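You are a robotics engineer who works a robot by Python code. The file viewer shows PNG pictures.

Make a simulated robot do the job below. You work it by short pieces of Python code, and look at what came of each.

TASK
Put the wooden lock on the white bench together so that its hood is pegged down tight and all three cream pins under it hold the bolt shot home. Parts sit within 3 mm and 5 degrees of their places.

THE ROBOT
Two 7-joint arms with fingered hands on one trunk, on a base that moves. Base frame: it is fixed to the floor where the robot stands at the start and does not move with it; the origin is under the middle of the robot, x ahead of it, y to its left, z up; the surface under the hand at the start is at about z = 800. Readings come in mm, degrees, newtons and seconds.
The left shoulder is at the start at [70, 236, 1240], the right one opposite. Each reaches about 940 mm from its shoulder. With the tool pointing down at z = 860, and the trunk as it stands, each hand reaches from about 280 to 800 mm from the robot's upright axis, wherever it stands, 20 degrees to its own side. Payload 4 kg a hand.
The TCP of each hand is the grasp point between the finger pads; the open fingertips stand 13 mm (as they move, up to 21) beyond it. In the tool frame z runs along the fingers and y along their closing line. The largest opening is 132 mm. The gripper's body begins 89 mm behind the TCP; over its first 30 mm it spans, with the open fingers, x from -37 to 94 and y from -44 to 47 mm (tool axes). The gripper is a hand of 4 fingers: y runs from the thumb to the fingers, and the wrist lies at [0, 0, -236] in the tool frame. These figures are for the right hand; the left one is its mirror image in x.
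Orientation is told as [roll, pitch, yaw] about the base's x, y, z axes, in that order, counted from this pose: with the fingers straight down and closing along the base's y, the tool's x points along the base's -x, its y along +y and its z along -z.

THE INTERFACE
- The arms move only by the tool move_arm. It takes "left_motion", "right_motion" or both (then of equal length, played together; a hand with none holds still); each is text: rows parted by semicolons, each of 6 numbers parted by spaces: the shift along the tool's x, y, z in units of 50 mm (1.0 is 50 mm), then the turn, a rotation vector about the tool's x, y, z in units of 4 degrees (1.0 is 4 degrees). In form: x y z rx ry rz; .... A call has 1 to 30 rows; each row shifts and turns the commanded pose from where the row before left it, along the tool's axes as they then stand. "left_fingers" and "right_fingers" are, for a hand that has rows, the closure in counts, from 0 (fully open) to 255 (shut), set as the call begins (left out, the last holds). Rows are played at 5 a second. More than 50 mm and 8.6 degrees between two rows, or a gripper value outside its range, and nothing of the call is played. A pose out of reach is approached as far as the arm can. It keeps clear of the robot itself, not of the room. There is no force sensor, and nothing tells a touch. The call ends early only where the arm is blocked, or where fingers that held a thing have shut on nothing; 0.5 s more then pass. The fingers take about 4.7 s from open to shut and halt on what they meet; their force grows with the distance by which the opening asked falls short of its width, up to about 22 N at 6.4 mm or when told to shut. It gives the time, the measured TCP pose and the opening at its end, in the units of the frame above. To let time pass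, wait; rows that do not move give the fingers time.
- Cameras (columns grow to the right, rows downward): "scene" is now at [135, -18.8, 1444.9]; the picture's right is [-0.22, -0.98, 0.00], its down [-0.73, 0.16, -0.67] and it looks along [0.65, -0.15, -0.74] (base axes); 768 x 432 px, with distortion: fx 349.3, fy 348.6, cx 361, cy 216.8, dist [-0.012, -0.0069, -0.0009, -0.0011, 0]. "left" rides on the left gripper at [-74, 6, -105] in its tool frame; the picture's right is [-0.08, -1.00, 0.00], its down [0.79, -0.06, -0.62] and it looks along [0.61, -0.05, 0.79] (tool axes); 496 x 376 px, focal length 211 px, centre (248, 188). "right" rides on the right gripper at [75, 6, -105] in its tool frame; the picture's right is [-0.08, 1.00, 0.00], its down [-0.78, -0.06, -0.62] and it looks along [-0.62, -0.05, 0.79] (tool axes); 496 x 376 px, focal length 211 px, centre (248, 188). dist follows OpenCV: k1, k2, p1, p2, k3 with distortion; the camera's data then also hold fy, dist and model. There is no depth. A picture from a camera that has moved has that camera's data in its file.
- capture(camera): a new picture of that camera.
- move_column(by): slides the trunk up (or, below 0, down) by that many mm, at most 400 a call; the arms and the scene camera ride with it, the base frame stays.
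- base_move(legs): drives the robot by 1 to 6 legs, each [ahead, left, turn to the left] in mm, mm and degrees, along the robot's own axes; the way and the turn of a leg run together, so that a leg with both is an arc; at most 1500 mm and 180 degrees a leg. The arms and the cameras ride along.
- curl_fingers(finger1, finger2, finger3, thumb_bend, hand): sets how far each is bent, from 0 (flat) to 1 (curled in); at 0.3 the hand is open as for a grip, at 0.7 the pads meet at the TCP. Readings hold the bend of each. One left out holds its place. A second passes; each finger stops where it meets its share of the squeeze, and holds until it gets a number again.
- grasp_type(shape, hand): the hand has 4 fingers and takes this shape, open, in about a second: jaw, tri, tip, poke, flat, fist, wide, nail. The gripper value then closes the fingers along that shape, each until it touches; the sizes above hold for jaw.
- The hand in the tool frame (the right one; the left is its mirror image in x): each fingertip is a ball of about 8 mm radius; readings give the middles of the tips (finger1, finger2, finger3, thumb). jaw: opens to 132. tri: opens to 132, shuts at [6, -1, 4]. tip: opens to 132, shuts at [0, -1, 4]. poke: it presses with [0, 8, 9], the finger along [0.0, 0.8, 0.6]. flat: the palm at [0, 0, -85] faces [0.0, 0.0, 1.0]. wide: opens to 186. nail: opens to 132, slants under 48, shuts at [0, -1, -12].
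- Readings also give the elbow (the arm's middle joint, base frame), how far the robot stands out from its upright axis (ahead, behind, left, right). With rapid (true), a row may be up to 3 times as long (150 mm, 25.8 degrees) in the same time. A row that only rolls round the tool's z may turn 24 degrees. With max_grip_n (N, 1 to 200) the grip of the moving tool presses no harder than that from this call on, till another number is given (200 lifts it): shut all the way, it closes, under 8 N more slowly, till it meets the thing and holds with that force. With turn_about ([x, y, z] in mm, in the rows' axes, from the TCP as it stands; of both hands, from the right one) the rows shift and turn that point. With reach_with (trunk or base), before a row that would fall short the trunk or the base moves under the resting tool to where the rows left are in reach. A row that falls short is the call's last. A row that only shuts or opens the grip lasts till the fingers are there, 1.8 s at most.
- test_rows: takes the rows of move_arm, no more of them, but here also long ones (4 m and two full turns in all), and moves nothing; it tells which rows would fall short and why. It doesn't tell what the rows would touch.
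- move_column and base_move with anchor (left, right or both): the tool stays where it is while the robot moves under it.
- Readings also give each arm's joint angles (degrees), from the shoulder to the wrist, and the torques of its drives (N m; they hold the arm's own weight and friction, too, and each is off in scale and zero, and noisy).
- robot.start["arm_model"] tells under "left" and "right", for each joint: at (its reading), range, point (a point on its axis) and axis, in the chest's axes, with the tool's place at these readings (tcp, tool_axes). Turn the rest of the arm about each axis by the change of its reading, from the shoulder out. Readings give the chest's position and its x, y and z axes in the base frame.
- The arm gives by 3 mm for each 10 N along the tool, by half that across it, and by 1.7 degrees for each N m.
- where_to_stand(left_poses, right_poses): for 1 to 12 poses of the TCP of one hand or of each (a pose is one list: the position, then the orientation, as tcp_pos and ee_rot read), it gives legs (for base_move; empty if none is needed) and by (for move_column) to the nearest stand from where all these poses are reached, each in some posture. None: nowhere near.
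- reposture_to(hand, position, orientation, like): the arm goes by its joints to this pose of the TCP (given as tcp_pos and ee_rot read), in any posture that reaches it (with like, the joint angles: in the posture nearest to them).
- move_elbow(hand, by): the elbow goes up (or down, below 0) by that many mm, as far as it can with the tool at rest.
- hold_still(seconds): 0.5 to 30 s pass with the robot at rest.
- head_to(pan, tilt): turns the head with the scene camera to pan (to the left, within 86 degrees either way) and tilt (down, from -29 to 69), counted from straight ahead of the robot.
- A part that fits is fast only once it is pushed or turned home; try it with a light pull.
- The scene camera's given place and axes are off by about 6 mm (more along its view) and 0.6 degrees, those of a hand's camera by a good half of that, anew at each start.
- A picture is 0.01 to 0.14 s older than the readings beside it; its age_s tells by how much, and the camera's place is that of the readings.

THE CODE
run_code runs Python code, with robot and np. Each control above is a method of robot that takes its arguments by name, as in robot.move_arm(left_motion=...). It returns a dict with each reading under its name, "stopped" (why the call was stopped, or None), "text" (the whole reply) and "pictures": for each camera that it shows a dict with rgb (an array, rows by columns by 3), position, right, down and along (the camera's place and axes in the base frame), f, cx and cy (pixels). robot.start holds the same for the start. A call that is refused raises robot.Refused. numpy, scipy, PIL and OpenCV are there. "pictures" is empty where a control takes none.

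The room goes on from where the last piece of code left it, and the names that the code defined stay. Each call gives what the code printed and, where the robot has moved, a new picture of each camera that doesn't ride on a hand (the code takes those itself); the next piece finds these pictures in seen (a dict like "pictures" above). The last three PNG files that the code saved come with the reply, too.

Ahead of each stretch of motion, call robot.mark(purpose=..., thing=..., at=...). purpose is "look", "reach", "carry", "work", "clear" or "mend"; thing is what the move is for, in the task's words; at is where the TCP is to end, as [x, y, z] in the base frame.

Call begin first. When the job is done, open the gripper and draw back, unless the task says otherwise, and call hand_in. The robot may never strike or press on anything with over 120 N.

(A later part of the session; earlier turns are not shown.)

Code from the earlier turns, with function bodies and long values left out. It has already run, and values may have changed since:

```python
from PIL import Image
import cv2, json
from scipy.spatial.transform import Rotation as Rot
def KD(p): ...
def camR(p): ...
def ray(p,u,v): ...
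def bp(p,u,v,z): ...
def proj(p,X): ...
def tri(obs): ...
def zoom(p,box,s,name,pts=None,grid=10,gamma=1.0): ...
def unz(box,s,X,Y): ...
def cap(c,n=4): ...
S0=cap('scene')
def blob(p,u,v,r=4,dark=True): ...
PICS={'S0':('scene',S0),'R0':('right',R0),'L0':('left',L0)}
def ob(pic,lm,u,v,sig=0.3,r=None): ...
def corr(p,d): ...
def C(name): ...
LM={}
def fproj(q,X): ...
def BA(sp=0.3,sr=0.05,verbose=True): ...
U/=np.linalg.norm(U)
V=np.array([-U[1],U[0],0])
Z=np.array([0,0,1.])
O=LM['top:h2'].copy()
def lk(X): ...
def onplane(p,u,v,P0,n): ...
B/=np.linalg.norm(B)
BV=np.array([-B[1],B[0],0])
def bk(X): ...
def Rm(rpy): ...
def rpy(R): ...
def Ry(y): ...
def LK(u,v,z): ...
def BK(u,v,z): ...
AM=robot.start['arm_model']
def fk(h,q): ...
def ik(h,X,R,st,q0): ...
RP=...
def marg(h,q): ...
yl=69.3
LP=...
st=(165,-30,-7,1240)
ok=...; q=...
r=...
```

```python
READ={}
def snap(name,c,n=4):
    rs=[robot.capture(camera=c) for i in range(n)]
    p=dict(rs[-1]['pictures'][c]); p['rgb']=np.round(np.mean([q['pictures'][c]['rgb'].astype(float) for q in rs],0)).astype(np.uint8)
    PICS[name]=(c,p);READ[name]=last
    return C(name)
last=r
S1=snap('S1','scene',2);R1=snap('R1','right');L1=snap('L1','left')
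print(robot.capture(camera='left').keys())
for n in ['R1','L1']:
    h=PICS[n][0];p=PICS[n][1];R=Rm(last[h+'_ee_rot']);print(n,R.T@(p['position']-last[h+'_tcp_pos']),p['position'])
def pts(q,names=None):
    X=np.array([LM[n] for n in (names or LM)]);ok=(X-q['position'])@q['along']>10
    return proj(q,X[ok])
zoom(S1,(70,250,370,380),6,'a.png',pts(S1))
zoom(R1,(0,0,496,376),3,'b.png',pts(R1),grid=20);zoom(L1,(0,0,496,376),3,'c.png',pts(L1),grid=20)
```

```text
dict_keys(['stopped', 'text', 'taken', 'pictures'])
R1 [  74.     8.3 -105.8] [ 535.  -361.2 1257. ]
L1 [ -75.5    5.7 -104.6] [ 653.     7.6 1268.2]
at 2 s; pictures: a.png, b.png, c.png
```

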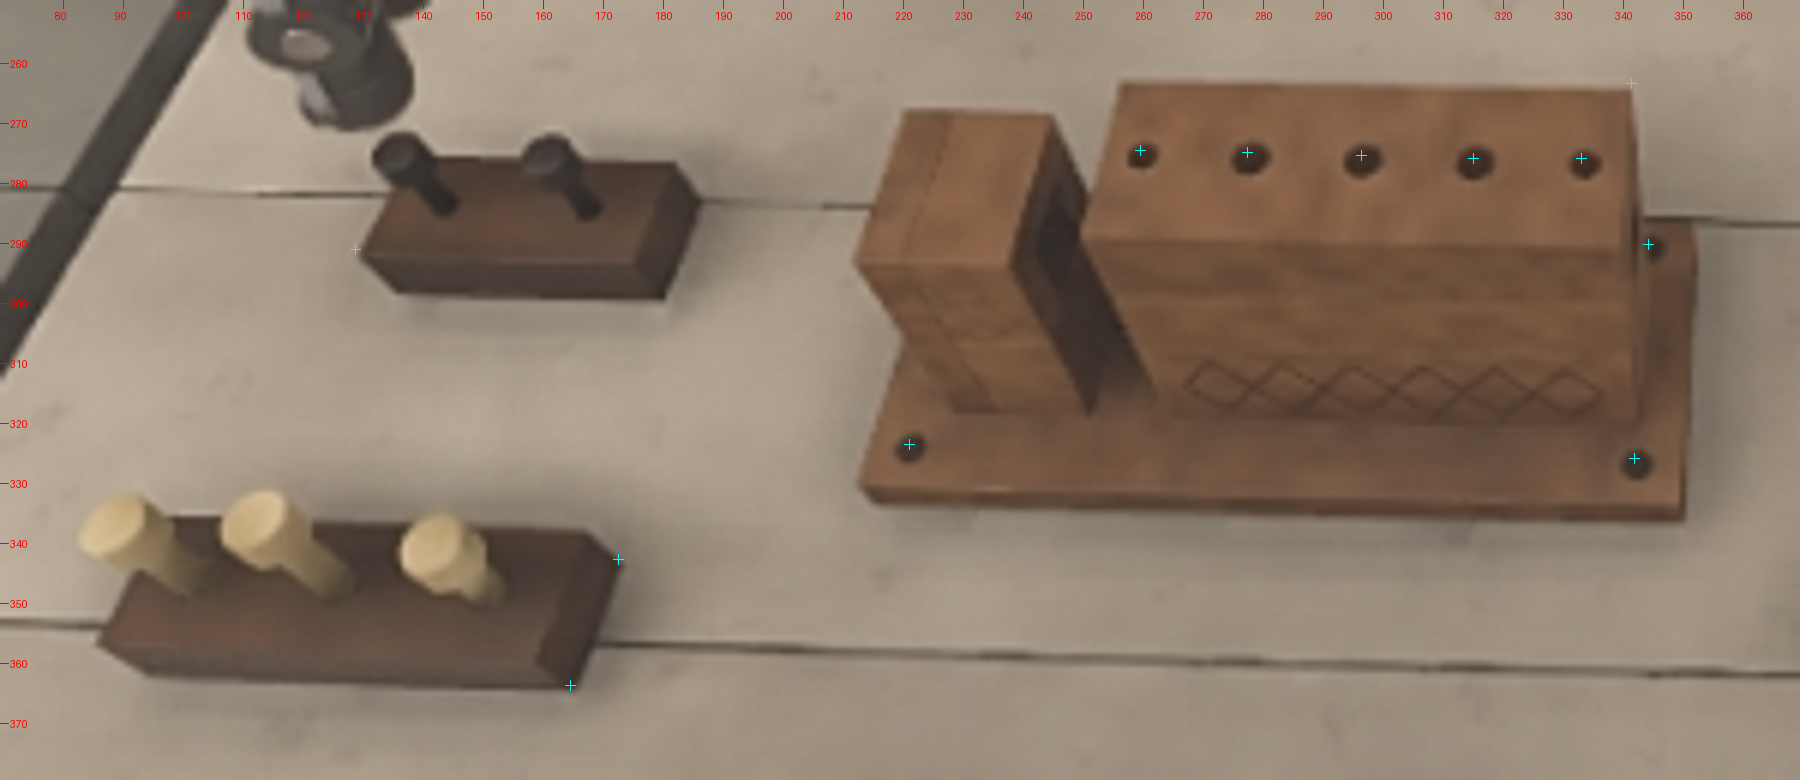

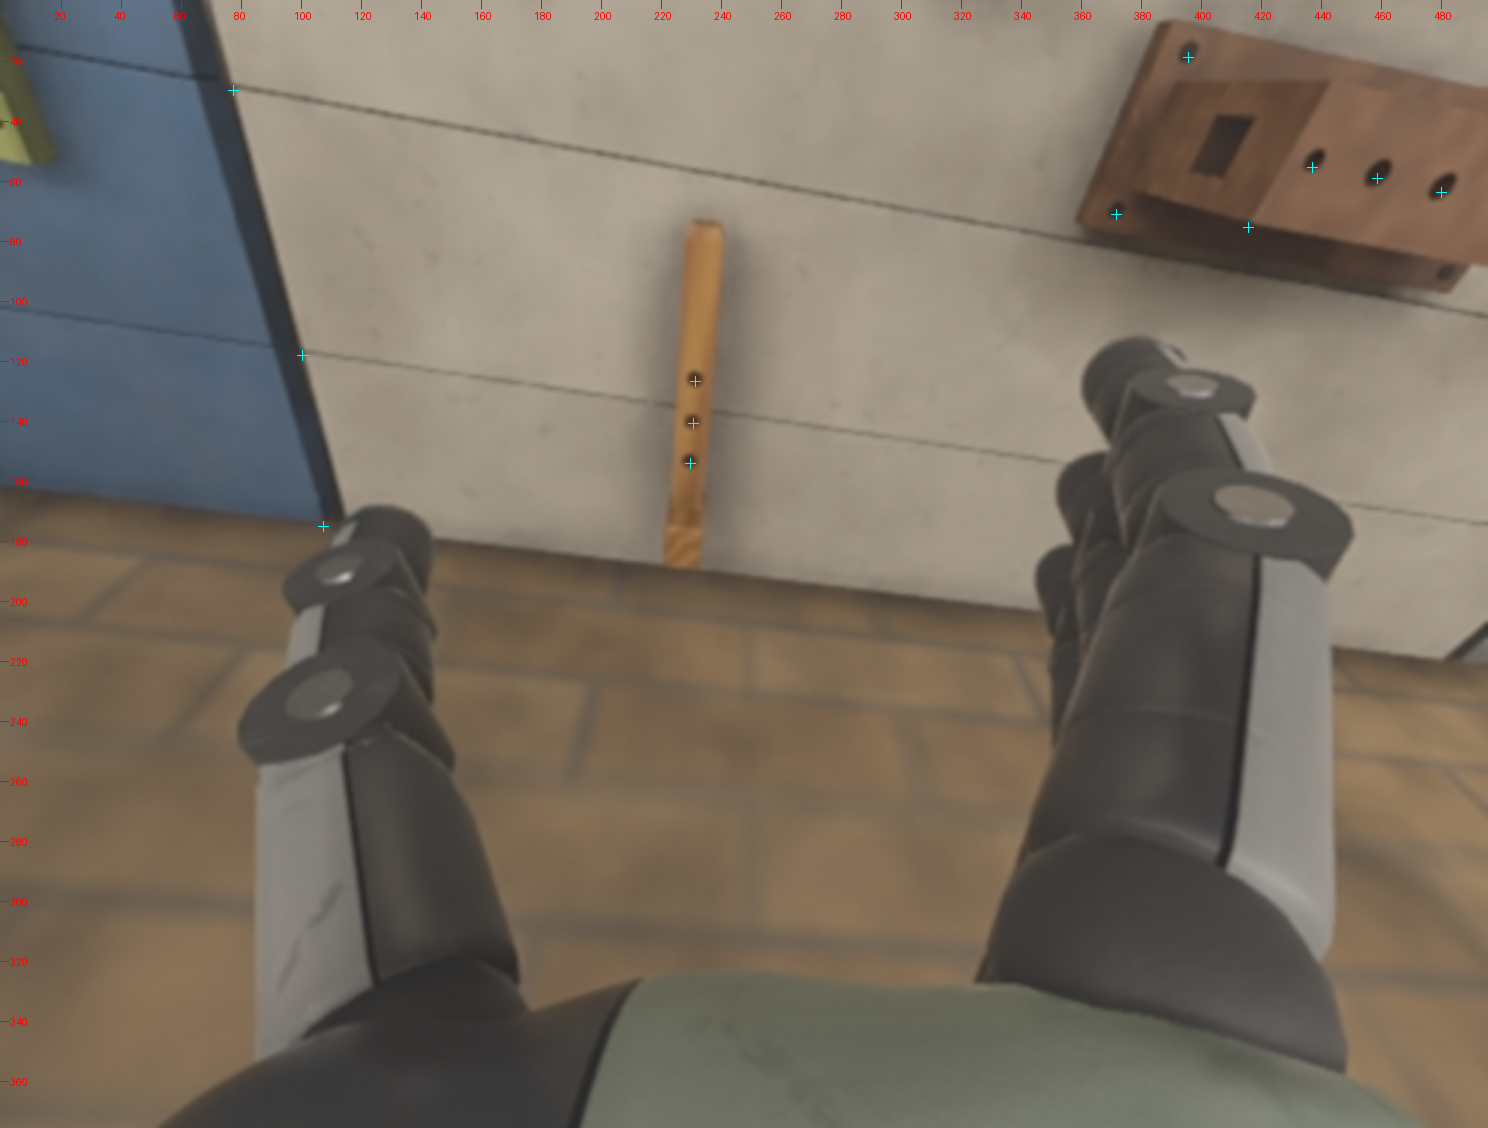

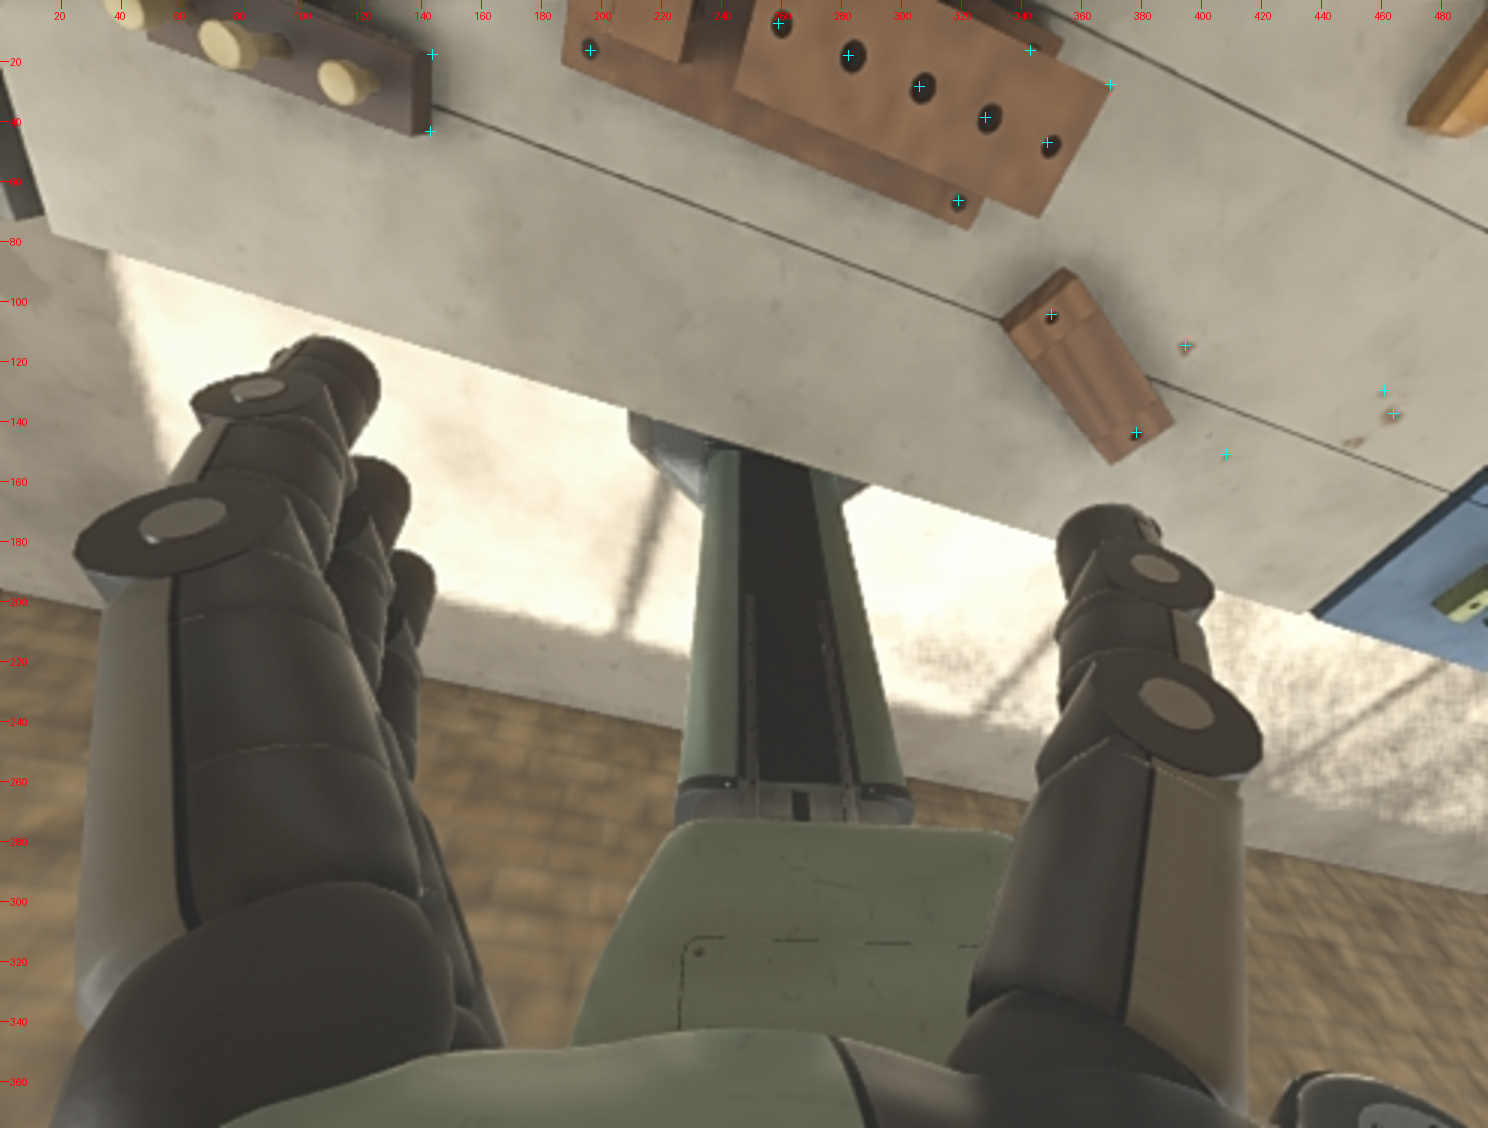

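```python
def auto(pic,names,r=4,sig=.3,off=(0,0)):
    q=C(pic)
    for n in names:
        u,v=proj(q,LM[n])[0]+off; ob(pic,n,u,v,sig,r)
H=['top:h%d'%i for i in range(5)];BH=['bolt:%d'%i for i in range(3)]
auto('S1',H+['scr:FR','scr:FL','hood:1','hood:2'],5);auto('S1',BH+['tab:s2','tab:s3','scr:BR'],3);auto('S1',['tab:s1'],6,.5)
ob('S1','top:BR',341.5,264.3,.6);ob('S1','tab:rk1',165,364.5,.7);ob('S1','tab:rk2',173,343,.7);ob('S1','rack:pg1',129,291.8,.7)
auto('R1',H[:3],7,off=(0,-2));auto('R1',['scr:FR','scr:BR'],5,off=(0,-1));auto('R1',BH,4)
ob('R1','tab:e1',77.5,28.5,.7);ob('R1','tab:e2',100,116.7,.7)
auto('L1',H,7);auto('L1',['scr:FL','scr:FR','hood:1','hood:2','tab:s1'],4);ob('L1','tab:rk1',143,44,.7);ob('L1','tab:rk2',143.3,18,.7);ob('L1','top:BR',370,28.3,.7)
for n,a,b,c in [('pA:t',(202.7,240.5),(141.3,341.3),(111.7,27)),('pB:t',(180,234),(111.7,337),(73,14.5)),('pC:t',(161.5,233.7),(88,337.5),None)]:
    ob('S0',n,*a,.5);ob('S1',n,*b,.5)
    if c: ob('L1',n,*c,.5)
for n,a,b in [('g:2',(199,194.3),(135.3,275)),('g:1',(218.8,196.5),(160.3,275.5))]:
    ob('S0',n,*a,.5);ob('S1',n,*b,.5)
ob('R0','g:2',467,199,.7)
BA(.7,.1)
zoom(C('L1'),(20,0,160,60),10,'a.png');zoom(C('S1'),(425,170,485,285),10,'b.png');zoom(C('R1'),(350,0,496,110),9,'c.png',gamma=.7)
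```

```text
scene [-0.7  -2.8  -0.13 -0.34 -0.11  0.15] +- [1.98 2.28 2.37 0.18 0.17 0.16]
right [ 0.7   0.62  0.24 -0.01 -0.3   0.42] +- [1.55 1.71 1.86 0.17 0.15 0.17]
left [ 0.19  0.33  4.7  -0.04  0.45 -0.03] +- [1.66 1.67 2.19 0.18 0.17 0.15]
L0 rms 0.10 [ 0.21  0.14 -0.04 -0.02  0.03  0.03] []
L1 rms 0.16 [-0.19 -0.1   0.25  0.01  0.02 -0.04] []
R0 rms 0.21 [ 0.08 -0.22 -0.05  0.02 -0.01  0.  ] []
R1 rms 0.25 [ 0.    0.3   0.07 -0.03 -0.03  0.05] []
S0 rms 0.20 [ 0.04  0.1  -0.14 -0.01  0.01  0.  ] []
S1 rms 0.20 [-0.06 -0.18  0.13 -0.01 -0.02  0.01] []
bolt:0 [ 693.5 -427.6  833.2] +- [2.5 2.1 2.9]
bolt:1 [ 723.7 -437.6  833.2] +- [2.6 2.2 2.9]
bolt:2 [ 754.3 -447.7  833.2] +- [2.8 2.2 2.9]
g:1 [776.6 182.3 865. ] +- [3.6 2.7 3.3]
g:2 [794.3 228.7 865. ] +- [3.7 3.  3.3]
hood:1 [ 507.9 -196.4  828. ] +- [2.  1.7 2.4]
hood:2 [ 417.2 -283.8  828. ] +- [2.  1.8 2.4]
pA:t [650.  211.5 862.7] +- [2.6 2.6 2.8]
pB:t [666.  253.2 876.8] +- [2.7 2.7 2.7]
pC:t [680.  293.7 872.9] +- [4.7 4.  5.5]
rack:pg1 [786.5 256.7 828.5] +- [3.9 3.5 3.8]
scr:BR [ 648.4 -150.1  821.3] +- [2.3 1.8 2.4]
scr:FL [659.   89.2 821.3] +- [2.5 2.1 2.4]
scr:FR [ 578.  -124.2  821.3] +- [2.1 1.7 2.4]
tab:bc [ 762.7 -780.9  802.2] +- [4.1 4.5 2.5]
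tab:e1 [ 481.7 -648.1  802.2] +- [2.5 3.1 2.5]
tab:e2 [ 625.8 -705.4  802.2] +- [2.9 3.5 2.5]
tab:rk1 [624.1 197.  802.2] +- [2.6 2.6 2.5]
tab:rk2 [660.6 183.4 802.2] +- [2.7 2.6 2.5]
tab:s1 [ 473.5 -312.9  802.2] +- [2.1 1.9 2.5]
tab:s2 [ 431.3 -480.   802.2] +- [2.2 2.3 2.5]
tab:s3 [ 379.9 -382.5  802.2] +- [2.1 2.  2.5]
tab:s4 [ 412.  -497.9  802.2] +- [2.3 2.5 2.5]
top:BR [ 636.6 -146.3  936.4] +- [2.1 1.7 2. ]
top:h0 [ 616.6 -126.2  936.4] +- [2.  1.6 2. ]
top:h1 [627.5 -97.4 936.4] +- [2.  1.6 2. ]
top:h2 [639.  -67.7 936.4] +- [2.1 1.7 2. ]
top:h3 [650.4 -37.8 936.4] +- [2.1 1.7 2. ]
top:h4 [661.4  -9.  936.4] +- [2.2 1.8 2. ]
at 2 s; pictures: a.png, b.png, c.png
```

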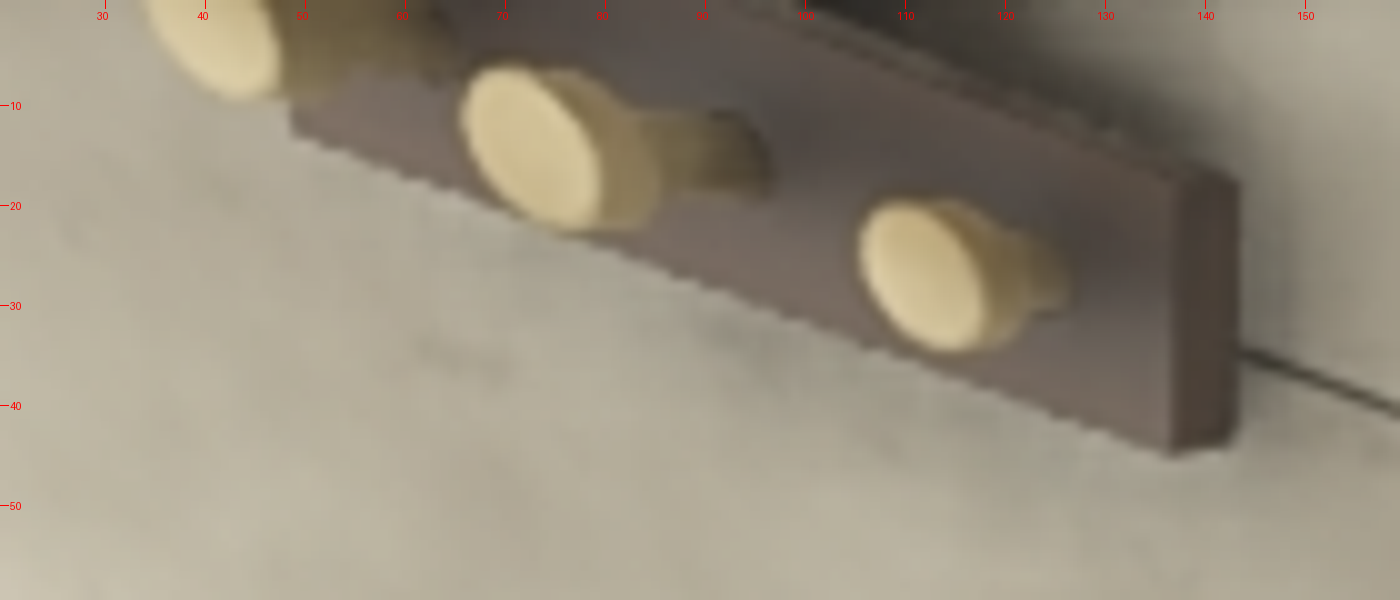

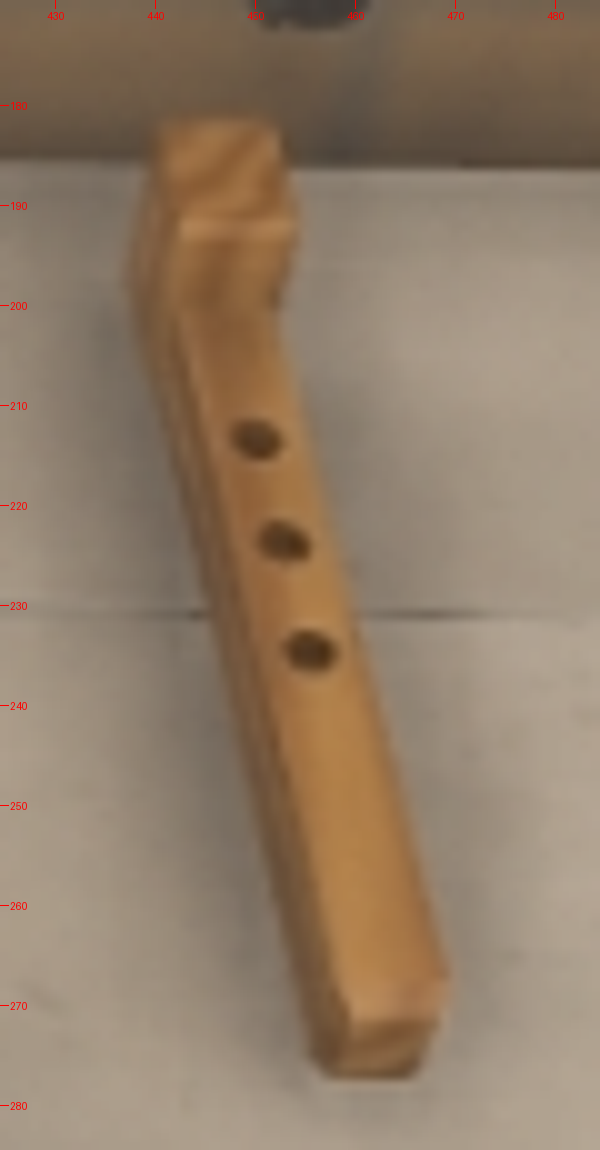

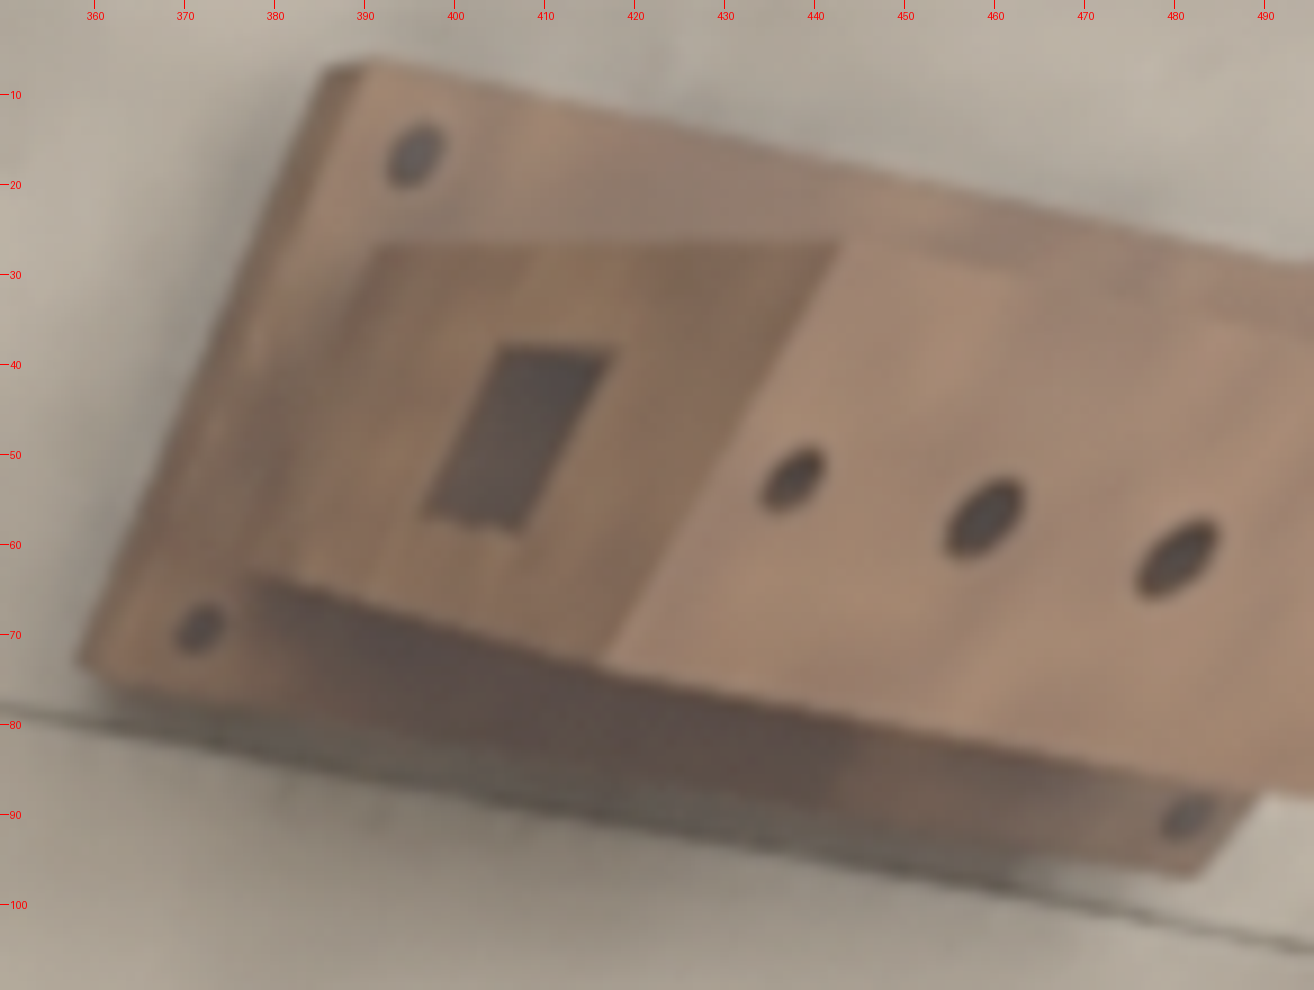

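```python
def upd():
    global U,V,O,B,BV,YL,YB
    hh=np.array([LM[n] for n in H]);O=hh.mean(0);U=np.linalg.svd(hh-O)[2][0];U*=np.sign(U[1]);U[2]=0;V=np.array([-U[1],U[0],0]);YL=np.degrees(np.arctan2(U[1],U[0]))
    B=LM['bolt:0']-LM['bolt:2'];B/=np.linalg.norm(B);BV=np.array([-B[1],B[0],0]);YB=np.degrees(np.arctan2(B[1],B[0]))
    print('O',O,'YL %.2f YB %.2f'%(YL,YB),[lk(h)[:2] for h in hh])
upd()
def warp(q,P0,e1,e2,r1,r2,s):
    a=np.arange(r1[0],r1[1],1/s);b=np.arange(r2[0],r2[1],1/s);A_,B_=np.meshgrid(a,b)
    X=P0+A_.reshape(-1,1)*e1+B_.reshape(-1,1)*e2
    uv=fproj(q,X).astype(np.float32).reshape(len(b),len(a),2)
    return cv2.remap(q['rgb'],uv[...,0],uv[...,1],cv2.INTER_CUBIC)
print('knob end v',lk(BK(-114,0,830)),'back edge',lk(bp(C('S1'),400,185,802)))
for d in range(340,700,20):
    a=[warp(C(n),LK(0,-d,1200),-U,-Z,(0,250),(0,350),.3).astype(float).mean(2) for n in ('S0','S1')]
    a=[x-cv2.GaussianBlur(x,(0,0),4) for x in a]
    print(d,round(np.corrcoef(a[0].ravel(),a[1].ravel())[0,1],2),end='; ')
q=C('R1');print()
for uv in [(404.7,37.5),(418.3,37.8),(407.5,59.3),(395.7,57.3),(443,26),(415.7,73.3)]: print('chan',lk(onplane(q,*uv,LK(-75,0,900),U)))
```

```text
O [639.  -67.6 936.4] YL 69.08 YB 161.76 [array([-62.7,  -0. ]), array([-31.9,   0.1]), array([-0.1, -0.1]), array([32.,  0.]), array([62.7,  0. ])]
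knob end v [-310.  -325.1  830. ] back edge [-204.5 -372.4  802. ]
340 0.54; 360 0.37; 380 0.08; 400 -0.03; 420 -0.05; 440 -0.09; 460 -0.12; 480 -0.13; 500 -0.12; 520 -0.05; 540 -0.02; 560 -0.02; 580 -0.01; 600 -0.01; 620 -0.01; 640 -0.0; 660 -0.0; 680 0.0; 
chan [-75.   11.6 871.4]
chan [-75.   12.6 902.1]
chan [-75.  -13.  903.6]
chan [-75.  -13.8 873.8]
chan [-75.   25.9 935.5]
chan [-75.  -25.9 935.4]
at 2 s; pictures: none, as the robot has not moved
```

```python
rows=[]
for d in (380,430):
    a=[warp(C(n),LK(100,-d,1300),-U,-Z,(0,800),(0,550),.55) for n in ('S0','S1','R0','R1')]
    rows.append(np.hstack([np.clip((x.astype(float)-np.median(x))*4+128,0,255).astype(np.uint8) for x in a]))
Image.fromarray(np.vstack(rows)).save('a.png')
for pair,u0,w,z0,h in [(('S0','S1'),50,250,1080,250),(('R0','R1'),-250,250,1150,250)]:
  for d in range(300,520,10):
    a=[warp(C(n),LK(u0,-d,z0),-U,-Z,(0,w),(0,h),.4).astype(float) for n in pair]
    a=[x[...,0]-x[...,2] for x in a];a=[cv2.GaussianBlur(x,(0,0),1)-cv2.GaussianBlur(x,(0,0),6) for x in a]
    print(d,round(np.corrcoef(a[0].ravel(),a[1].ravel())[0,1],2),end='; ')
  print()
```

```text
300 0.11; 310 0.29; 320 0.44; 330 0.59; 340 0.73; 350 0.84; 360 0.92; 370 0.98; 380 0.99; 390 0.97; 400 0.91; 410 0.89; 420 0.8; 430 0.73; 440 0.69; 450 0.58; 460 0.35; 470 0.25; 480 0.25; 490 0.21; 500 0.15; 510 0.06; 
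300 -0.03; 310 -0.01; 320 -0.02; 330 0.05; 340 0.07; 350 0.11; 360 0.14; 370 0.16; 380 0.17; 390 0.16; 400 0.15; 410 0.11; 420 0.1; 430 0.11; 440 0.1; 450 0.09; 460 0.08; 470 0.06; 480 0.05; 490 0.04; 500 0.03; 510 0.02;
at 2 s; pictures: a.png
```

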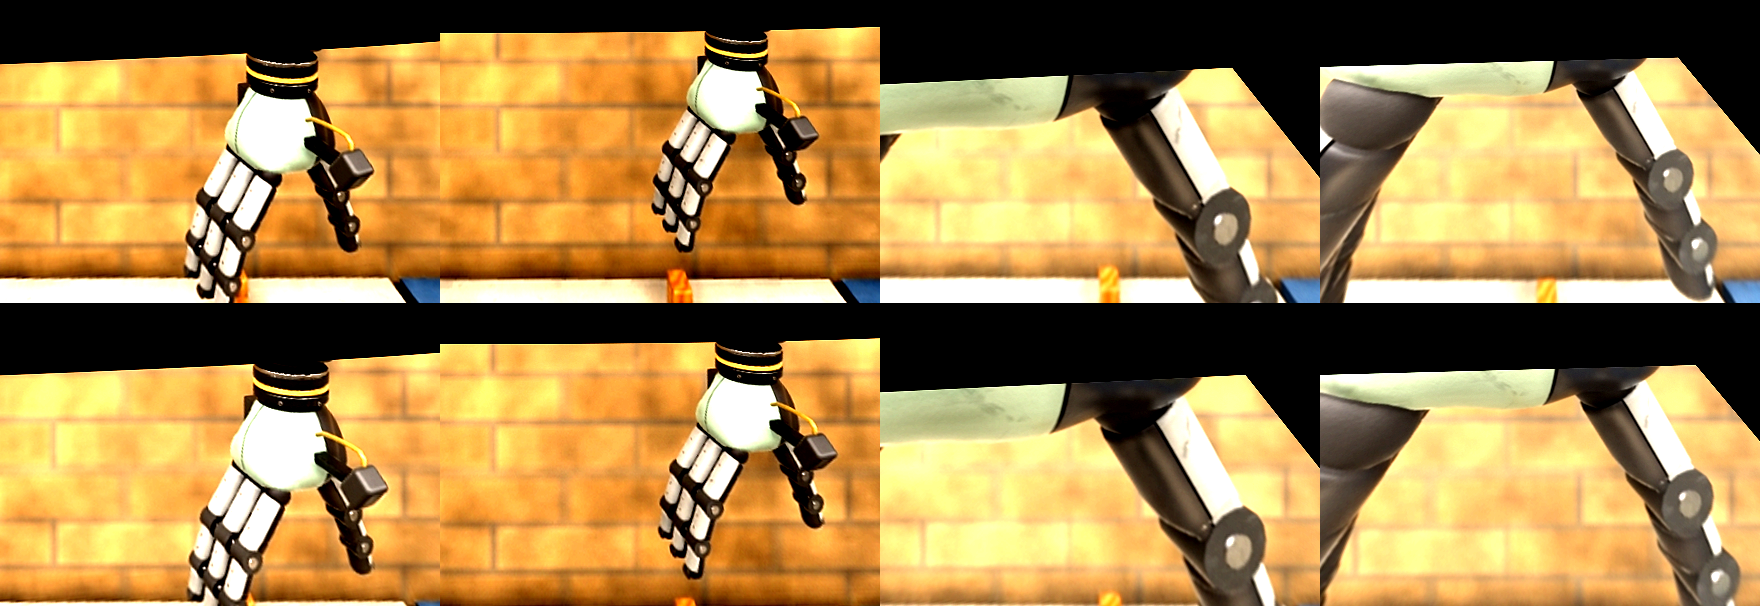

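```python
from scipy.interpolate import CubicSpline, PchipInterpolator
CMD={h:[np.array(last[h+'_tcp_pos']),Rm(last[h+'_ee_rot'])] for h in ('left','right')}
def rows_from(p,R,poses):
    out=[]
    for p2,R2 in poses:
        out.append(np.r_[R.T@(p2-p)/50,np.degrees(Rot.from_matrix(R.T@R2).as_rotvec())/4]);p,R=p2,R2
    return out
def txt(rows): return '; '.join(' '.join('%.5f'%v for v in r) for r in rows)
def path(p,R,wps,n=None,step=35,rstep=7.5,blend=30):
    # rounded polyline through the waypoints, eased at both ends
    Ps=np.array([p]+[w[0] for w in wps],float);E=np.array([rpy(R)]+[rpy(w[1]) for w in wps]);E[:,2]=np.degrees(np.unwrap(np.radians(E[:,2])))
    seg=np.maximum(np.maximum(np.linalg.norm(np.diff(Ps,axis=0),axis=1),np.linalg.norm(np.diff(E,axis=0),axis=1)*step/rstep),1e-3)
    s=np.r_[0,np.cumsum(seg)];N=600;t=np.linspace(0,s[-1],N)
    Y=np.array([np.interp(t,s,c) for c in np.c_[Ps,E].T]).T
    k=int(min(blend/s[-1]*N,N//3))
    if k>0 and len(wps)>1:
        Yp=np.r_[2*Y[0]-Y[k:0:-1],Y,2*Y[-1]-Y[-2:-k-2:-1]];Y=np.array([np.convolve(c,np.ones(2*k+1)/(2*k+1),'valid') for c in Yp.T]).T
    if n is None: n=max(1,int(np.ceil(s[-1]/step+(1.7 if s[-1]>1.5*step else 0))))
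    w=np.ones(n)
    if n>=4: w[0]=w[-1]=.4;w[1]=w[-2]=.8
    f=np.cumsum(w)/w.sum()*s[-1]
    Q=np.array([np.interp(f,t,c) for c in Y.T]).T
    return [(q[:3],Rm(q[3:])) for q in Q]
def show(r,hs_):
    print('t',r['time_s'],'stopped',r['stopped'],'chest',r['chest position'])
    for h in hs_:
        print(h,'tcp',r[h+'_tcp_pos'],r[h+'_ee_rot'],'cmd',CMD[h][0],rpy(CMD[h][1]),'gap',r[h+'_finger_gap'],'q',r[h+'_joint angles'])
LOG=[]
def go(left=None,right=None,lf=None,rf=None,n=None,step=35,rstep=7.5,blend=30,**kw):
    global last
    W={h:w for h,w in (('left',left),('right',right)) if w is not None}
    n=n or max(len(path(*CMD[h],w,None,step,rstep,blend)) for h,w in W.items())
    a=dict(kw);ends={}
    for h,w in W.items():
        ps=path(*CMD[h],w,n,step,rstep,blend);a[h+'_motion']=txt(rows_from(*CMD[h],ps));ends[h]=list(ps[-1])
    if lf is not None:a['left_fingers']=int(lf)
    if rf is not None:a['right_fingers']=int(rf)
    last=robot.move_arm(**a);CMD.update(ends);show(last,W)
    LOG.append(({h:[x.copy() for x in CMD[h]] for h in CMD},{k:v for k,v in last.items() if k!='pictures'}))
    if last['stopped']: print(last['text'])
    return last
route=[(BK(60,0,1040),Ry(80)),(BK(5,0,928),Ry(YB)),(BK(-45,0,818),Ry(YB)),(BK(-45,0,888),Ry(YB)),(LK(-265,0,888),Ry(YL)),(LK(-110,0,888),Ry(YL)),(LK(-220,0,1000),Ry(YL)),(np.array([463,-240,900.]),Ry(44)),(np.array([463,-240,817.]),Ry(44)),(np.array([463,-240,990.]),Ry(44)),(LK(0,0,990),Ry(YL)),(LK(0,0,950),Ry(YL))]
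print(robot.test_rows(right_motion=txt(rows_from(*CMD['right'],route)))['text'])
ST=(167.6,-32.2,-6.93,1240)
q0=np.array(last['right_joint angles']);Rb=Rot.from_euler('z',ST[2],degrees=True).as_matrix()
q1,e,el=ik('right',BK(5,0,928),Ry(YB),ST,np.array([100,50,-110,110,-60,10,-100]));print(q1,e)
for t in np.linspace(0,1,11):
    p,R,ps=fk('right',q0+(q1-q0)*t);p=Rb@p+last['chest position'];R=Rb@R
    print(lk(p),rpy(R),'cam',lk(p+R@[94,0,-105]),'elbow',lk(Rb@ps[3]+last['chest position']))
```

```text
right hand would fall short: row 3, 4, 5, 6, 7, 9, 10, 11, 12 (row 3: joint 1, 2 at its end (1 is at the shoulder); short by 82.0 mm and 0.0 degrees; the last pose is in reach with the trunk moved by 50.0 mm; with reach_with the robot looks for a place from which the rows are in reach)
right fingertips at the last pose, as now bent (base frame): [[561.0, -63.0, 946.0], [570.0, -41.0, 946.0], [578.0, -20.0, 946.0], [709.0, -94.0, 947.0]]
[ 111.1   39.6 -127.8   82.2  -68.4   19.3 -127.8] 0.0031539296570823995
[-301.7  -78.1 1155.8] [ 0.1 -0.3 -6.9] cam [-324.7   13.5 1260.3] elbow [-488.5  160.9 1511.5]
[-406.4 -103.  1176. ] [ 4.8 -8.1 -5.6] cam [-443.5   -1.3 1266.2] elbow [-560.7  211.7 1489.3]
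[-488.4 -103.8 1156.6] [  9.6 -14.9  -1.9] cam [-543.4    1.6 1232.4] elbow [-619.6  249.6 1441.7]
[-529.3  -98.9 1103.9] [ 13.7 -21.4   5.3] cam [-606.6    2.  1164.7] elbow [-660.2  266.1 1377.8]
[-522.8  -99.4 1036.1] [ 15.5 -28.   17. ] cam [-625.1  -13.7 1081.4] elbow [-680.   257.6 1310.1]
[-476.5 -106.2  972.7] [ 13.2 -34.4  34.6] cam [-601.6  -49.4 1004. ] elbow [-678.8  225.5 1251.7]
[-408.8 -114.6  925.5] [  4.9 -38.2  59.3] cam [-546.8 -100.   949.6] elbow [-658.7  176.6 1213.6]
[-342.7 -122.1  896.5] [ -6.5 -35.7  88.5] cam [-476.  -156.7  926.4] elbow [-623.6  120.6 1202.6]
[-298.6 -133.8  883.8] [-13.6 -25.9 116.2] cam [-404.6 -211.5  934.6] elbow [-578.3   68.7 1220.3]
[-288.6 -160.   890.1] [-11.7 -12.1 139.9] cam [-346.  -260.1  971. ] elbow [-527.7   31.1 1263.6]
[-314.6 -207.6  928. ] [ -0.    0.  161.8] cam [-310.2 -301.5 1033. ] elbow [-476.1   15.5 1325.5]
at 2 s; pictures: scene
```

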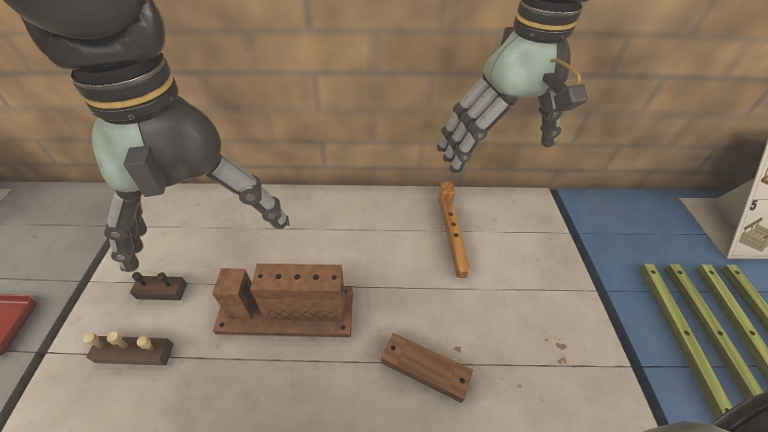

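```python
X=BK(25,0,960)
q1,e,el=ik('right',X,Ry(YB),ST,np.array([100,50,-110,110,-60,10,-100]));print(q1,e)
robot.mark(purpose='reach',thing='bolt',at=[float(v) for v in BK(-45,0,818)])
try:
    last=robot.reposture_to(hand='right',position=[float(v) for v in X],orientation=[0,0,float(YB)],like=[float(v) for v in q1])
    CMD['right']=[X,Ry(YB)];show(last,['right','left'])
    R2=snap('R2','right',8);zoom(R2,(0,0,496,376),3,'a.png',pts(R2),grid=20)
    u,v=proj(R2,LM['bolt:1'])[0].astype(int);zoom(R2,(u-35,max(v-65,0),u+35,v+55),10,'b.png',gamma=.6)
except robot.Refused as ex: print(ex)
```

```text
[ 117.1   41.5 -129.5   88.7  -69.8   20.5 -124.9] 0.0031587932730614567
t 8.4 stopped None chest [171.9, -32.2, 1239.9]
right tcp [699.6, -430.1, 959.2] [0.1, 0.0, 161.9] cmd [ 699.9 -429.8  960. ] [  0.    0.  161.8] gap 132.0 q [116.9, 42.9, -127.6, 89.9, -71.5, 19.2, -124.9]
left tcp [576.5, 11.2, 1164.2] [0.1, 0.1, -6.9] cmd [ 577.    11.2 1163.9] [ 0.1  0.2 -6.9] gap 131.7 q [134.8, 27.9, -97.0, 118.3, -83.7, 41.4, -89.7]
at 8 s; pictures: scene, a.png, b.png
```

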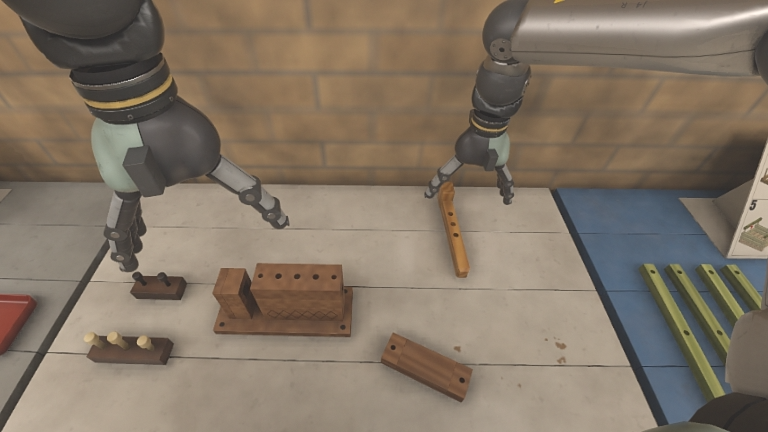

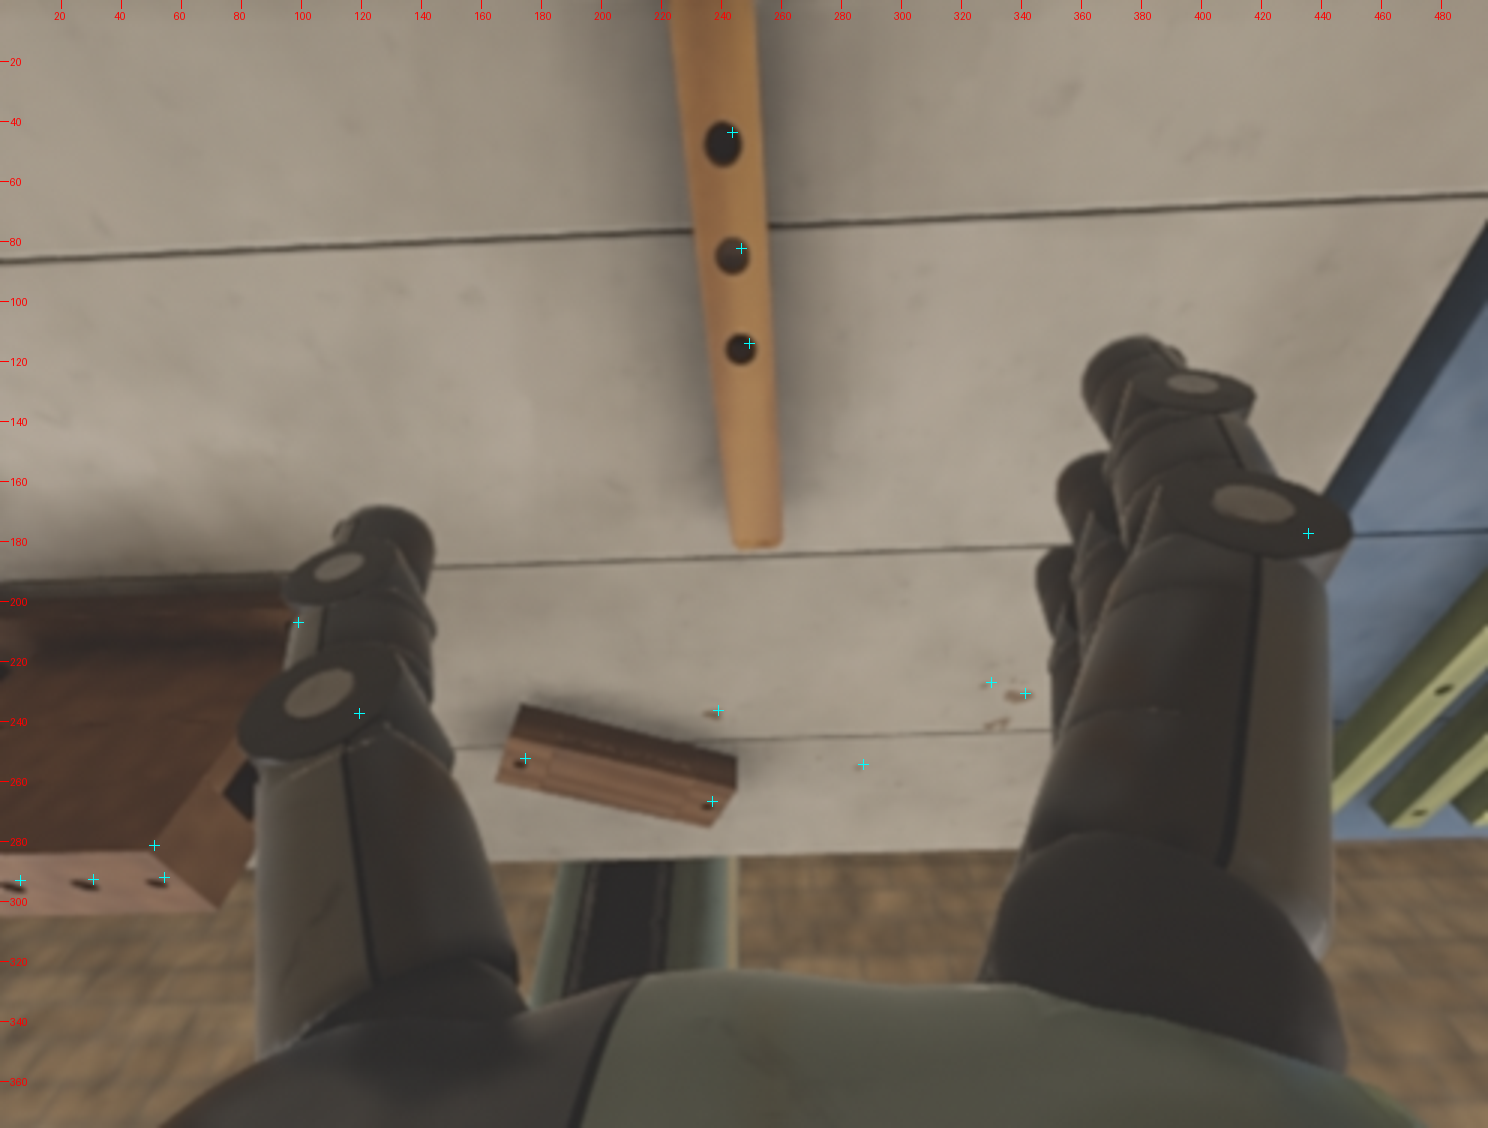

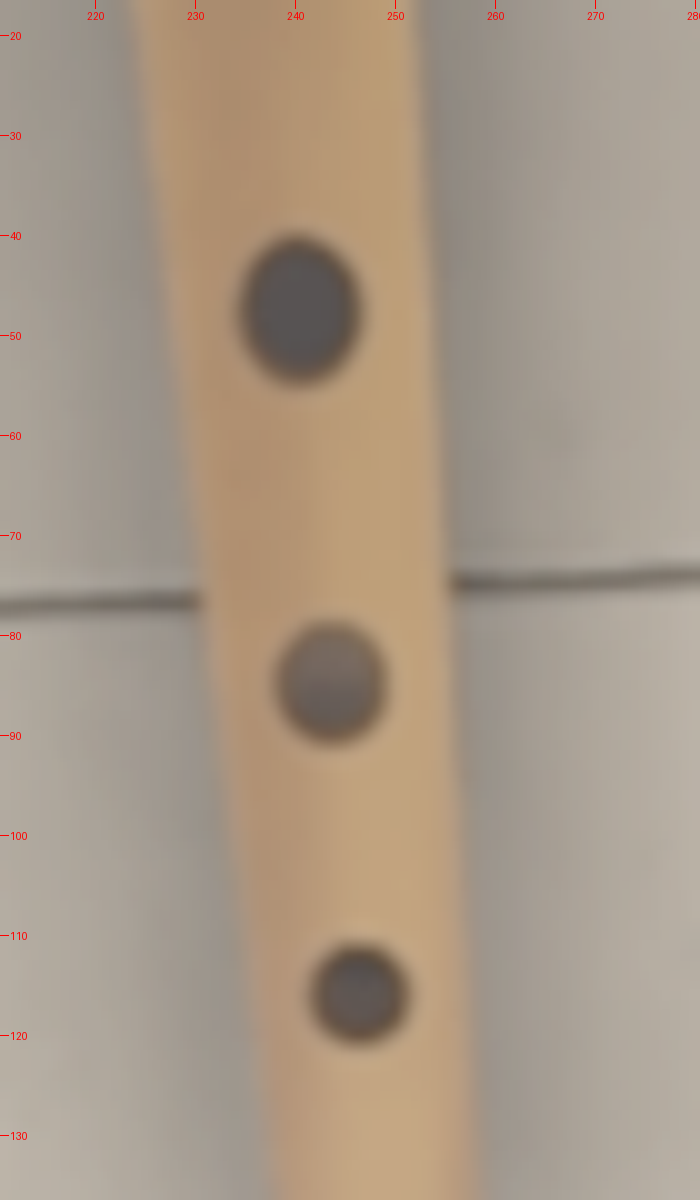

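```python
auto('R2',BH,11,off=(-3,3));auto('R2',['hood:1','hood:2','tab:s1','tab:s2'],4,.4,off=(-2,2));auto('R2',H[:2],7,.5,off=(-2,2));ob('R2','top:BR',49,283.3,.7)
BA(.7,.1);upd()
def capf(c,n):
    return np.mean([robot.capture(camera=c)['pictures'][c]['rgb'].astype(np.float32) for i in range(n)],0)
F2=capf('right',24)
q=C('R2');q['rgb']=F2
w=warp(q,LM['bolt:1'],B,-BV,(-50,50),(-16,16),14)
print([F2[int(v),int(u)] for u,v in proj(q,[LM[n] for n in BH])])
Image.fromarray(np.vstack([np.clip(w,0,255),np.clip((w-28)*6,0,255)]).astype(np.uint8)).save('a.png')
```

```text
scene [-1.19 -3.22 -0.18 -0.47 -0.17  0.17] +- [1.82 2.02 2.19 0.16 0.15 0.15]
right [ 1.73  0.45  0.4   0.14 -0.2   0.45] +- [0.79 1.25 1.53 0.13 0.12 0.15]
left [-0.61  0.47  4.88 -0.13  0.39 -0.06] +- [1.37 1.45 1.95 0.16 0.16 0.14]
L0 rms 0.12 [ 0.27  0.13 -0.05 -0.01  0.03  0.03] []
L1 rms 0.18 [-0.35 -0.07  0.26 -0.01  0.02 -0.04] []
R0 rms 0.22 [ 0.12 -0.14 -0.08  0.01 -0.03  0.02] []
R1 rms 0.24 [-0.04  0.14  0.22 -0.01 -0.05  0.06] []
R2 rms 0.23 [ 0.11  0.05 -0.11  0.02  0.06 -0.02] []
S0 rms 0.20 [ 0.05  0.   -0.18  0.    0.01  0.  ] []
S1 rms 0.20 [-0.08 -0.09  0.18 -0.03 -0.02  0.01] []
bolt:0 [ 692.6 -425.7  832.6] +- [0.7 0.7 2.3]
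bolt:1 [ 722.6 -435.5  832.6] +- [0.7 0.7 2.3]
bolt:2 [ 752.9 -445.6  832.6] +- [0.8 0.8 2.3]
g:1 [775.4 183.7 865.3] +- [3.  2.3 3.1]
g:2 [793.  230.  865.3] +- [3.  2.6 3.1]
hood:1 [ 506.7 -194.6  828.7] +- [0.9 0.9 2.2]
hood:2 [ 416.2 -281.9  828.7] +- [1.  0.9 2.2]
pA:t [649. 213. 863.] +- [1.9 2.1 2.6]
pB:t [665.  254.6 877.1] +- [2.  2.3 2.5]
pC:t [678.8 295.  873.5] +- [4.3 3.8 5.4]
rack:pg1 [785.1 258.1 828.9] +- [3.3 3.1 3.6]
scr:BR [ 647.2 -148.3  821.5] +- [1.1 1.  2.2]
scr:FL [657.9  90.8 821.5] +- [1.5 1.6 2.2]
scr:FR [ 576.9 -122.6  821.5] +- [1.  1.  2.2]
tab:bc [ 760.3 -776.7  802.5] +- [2.8 2.9 2.2]
tab:e1 [ 480.8 -645.3  802.5] +- [1.4 1.7 2.2]
tab:e2 [ 624.4 -702.1  802.5] +- [1.6 1.9 2.2]
tab:rk1 [623.  198.6 802.5] +- [1.9 2.2 2.2]
tab:rk2 [659.4 184.9 802.5] +- [1.9 2.1 2.2]
tab:s1 [ 472.5 -310.9  802.5] +- [0.9 0.8 2.2]
tab:s2 [ 430.4 -477.7  802.5] +- [1.  1.  2.2]
tab:s3 [ 379.1 -380.5  802.5] +- [1.1 1.  2.2]
tab:s4 [ 411.2 -495.6  802.5] +- [1.3 1.4 2.2]
top:BR [ 635.5 -145.   936.4] +- [1.  1.  1.9]
top:h0 [ 615.8 -124.7  936.4] +- [0.9 0.9 1.9]
top:h1 [626.7 -95.9 936.4] +- [1.  1.  1.9]
top:h2 [638.2 -66.2 936.4] +- [1.1 1.1 1.9]
top:h3 [649.5 -36.3 936.4] +- [1.2 1.2 1.9]
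top:h4 [660.5  -7.6 936.4] +- [1.2 1.2 1.9]
O [638.1 -66.2 936.4] YL 69.08 YB 161.73 [array([-62.7,  -0.1]), array([-31.9,   0.1]), array([-0.1, -0. ]), array([31.9,  0. ]), array([62.7, -0. ])]
[array([50.3, 42.7, 39.9], dtype=float32), array([61.7, 51.5, 45.8], dtype=float32), array([44.5, 40.8, 40.4], dtype=float32)]
at 8 s; pictures: a.png
```

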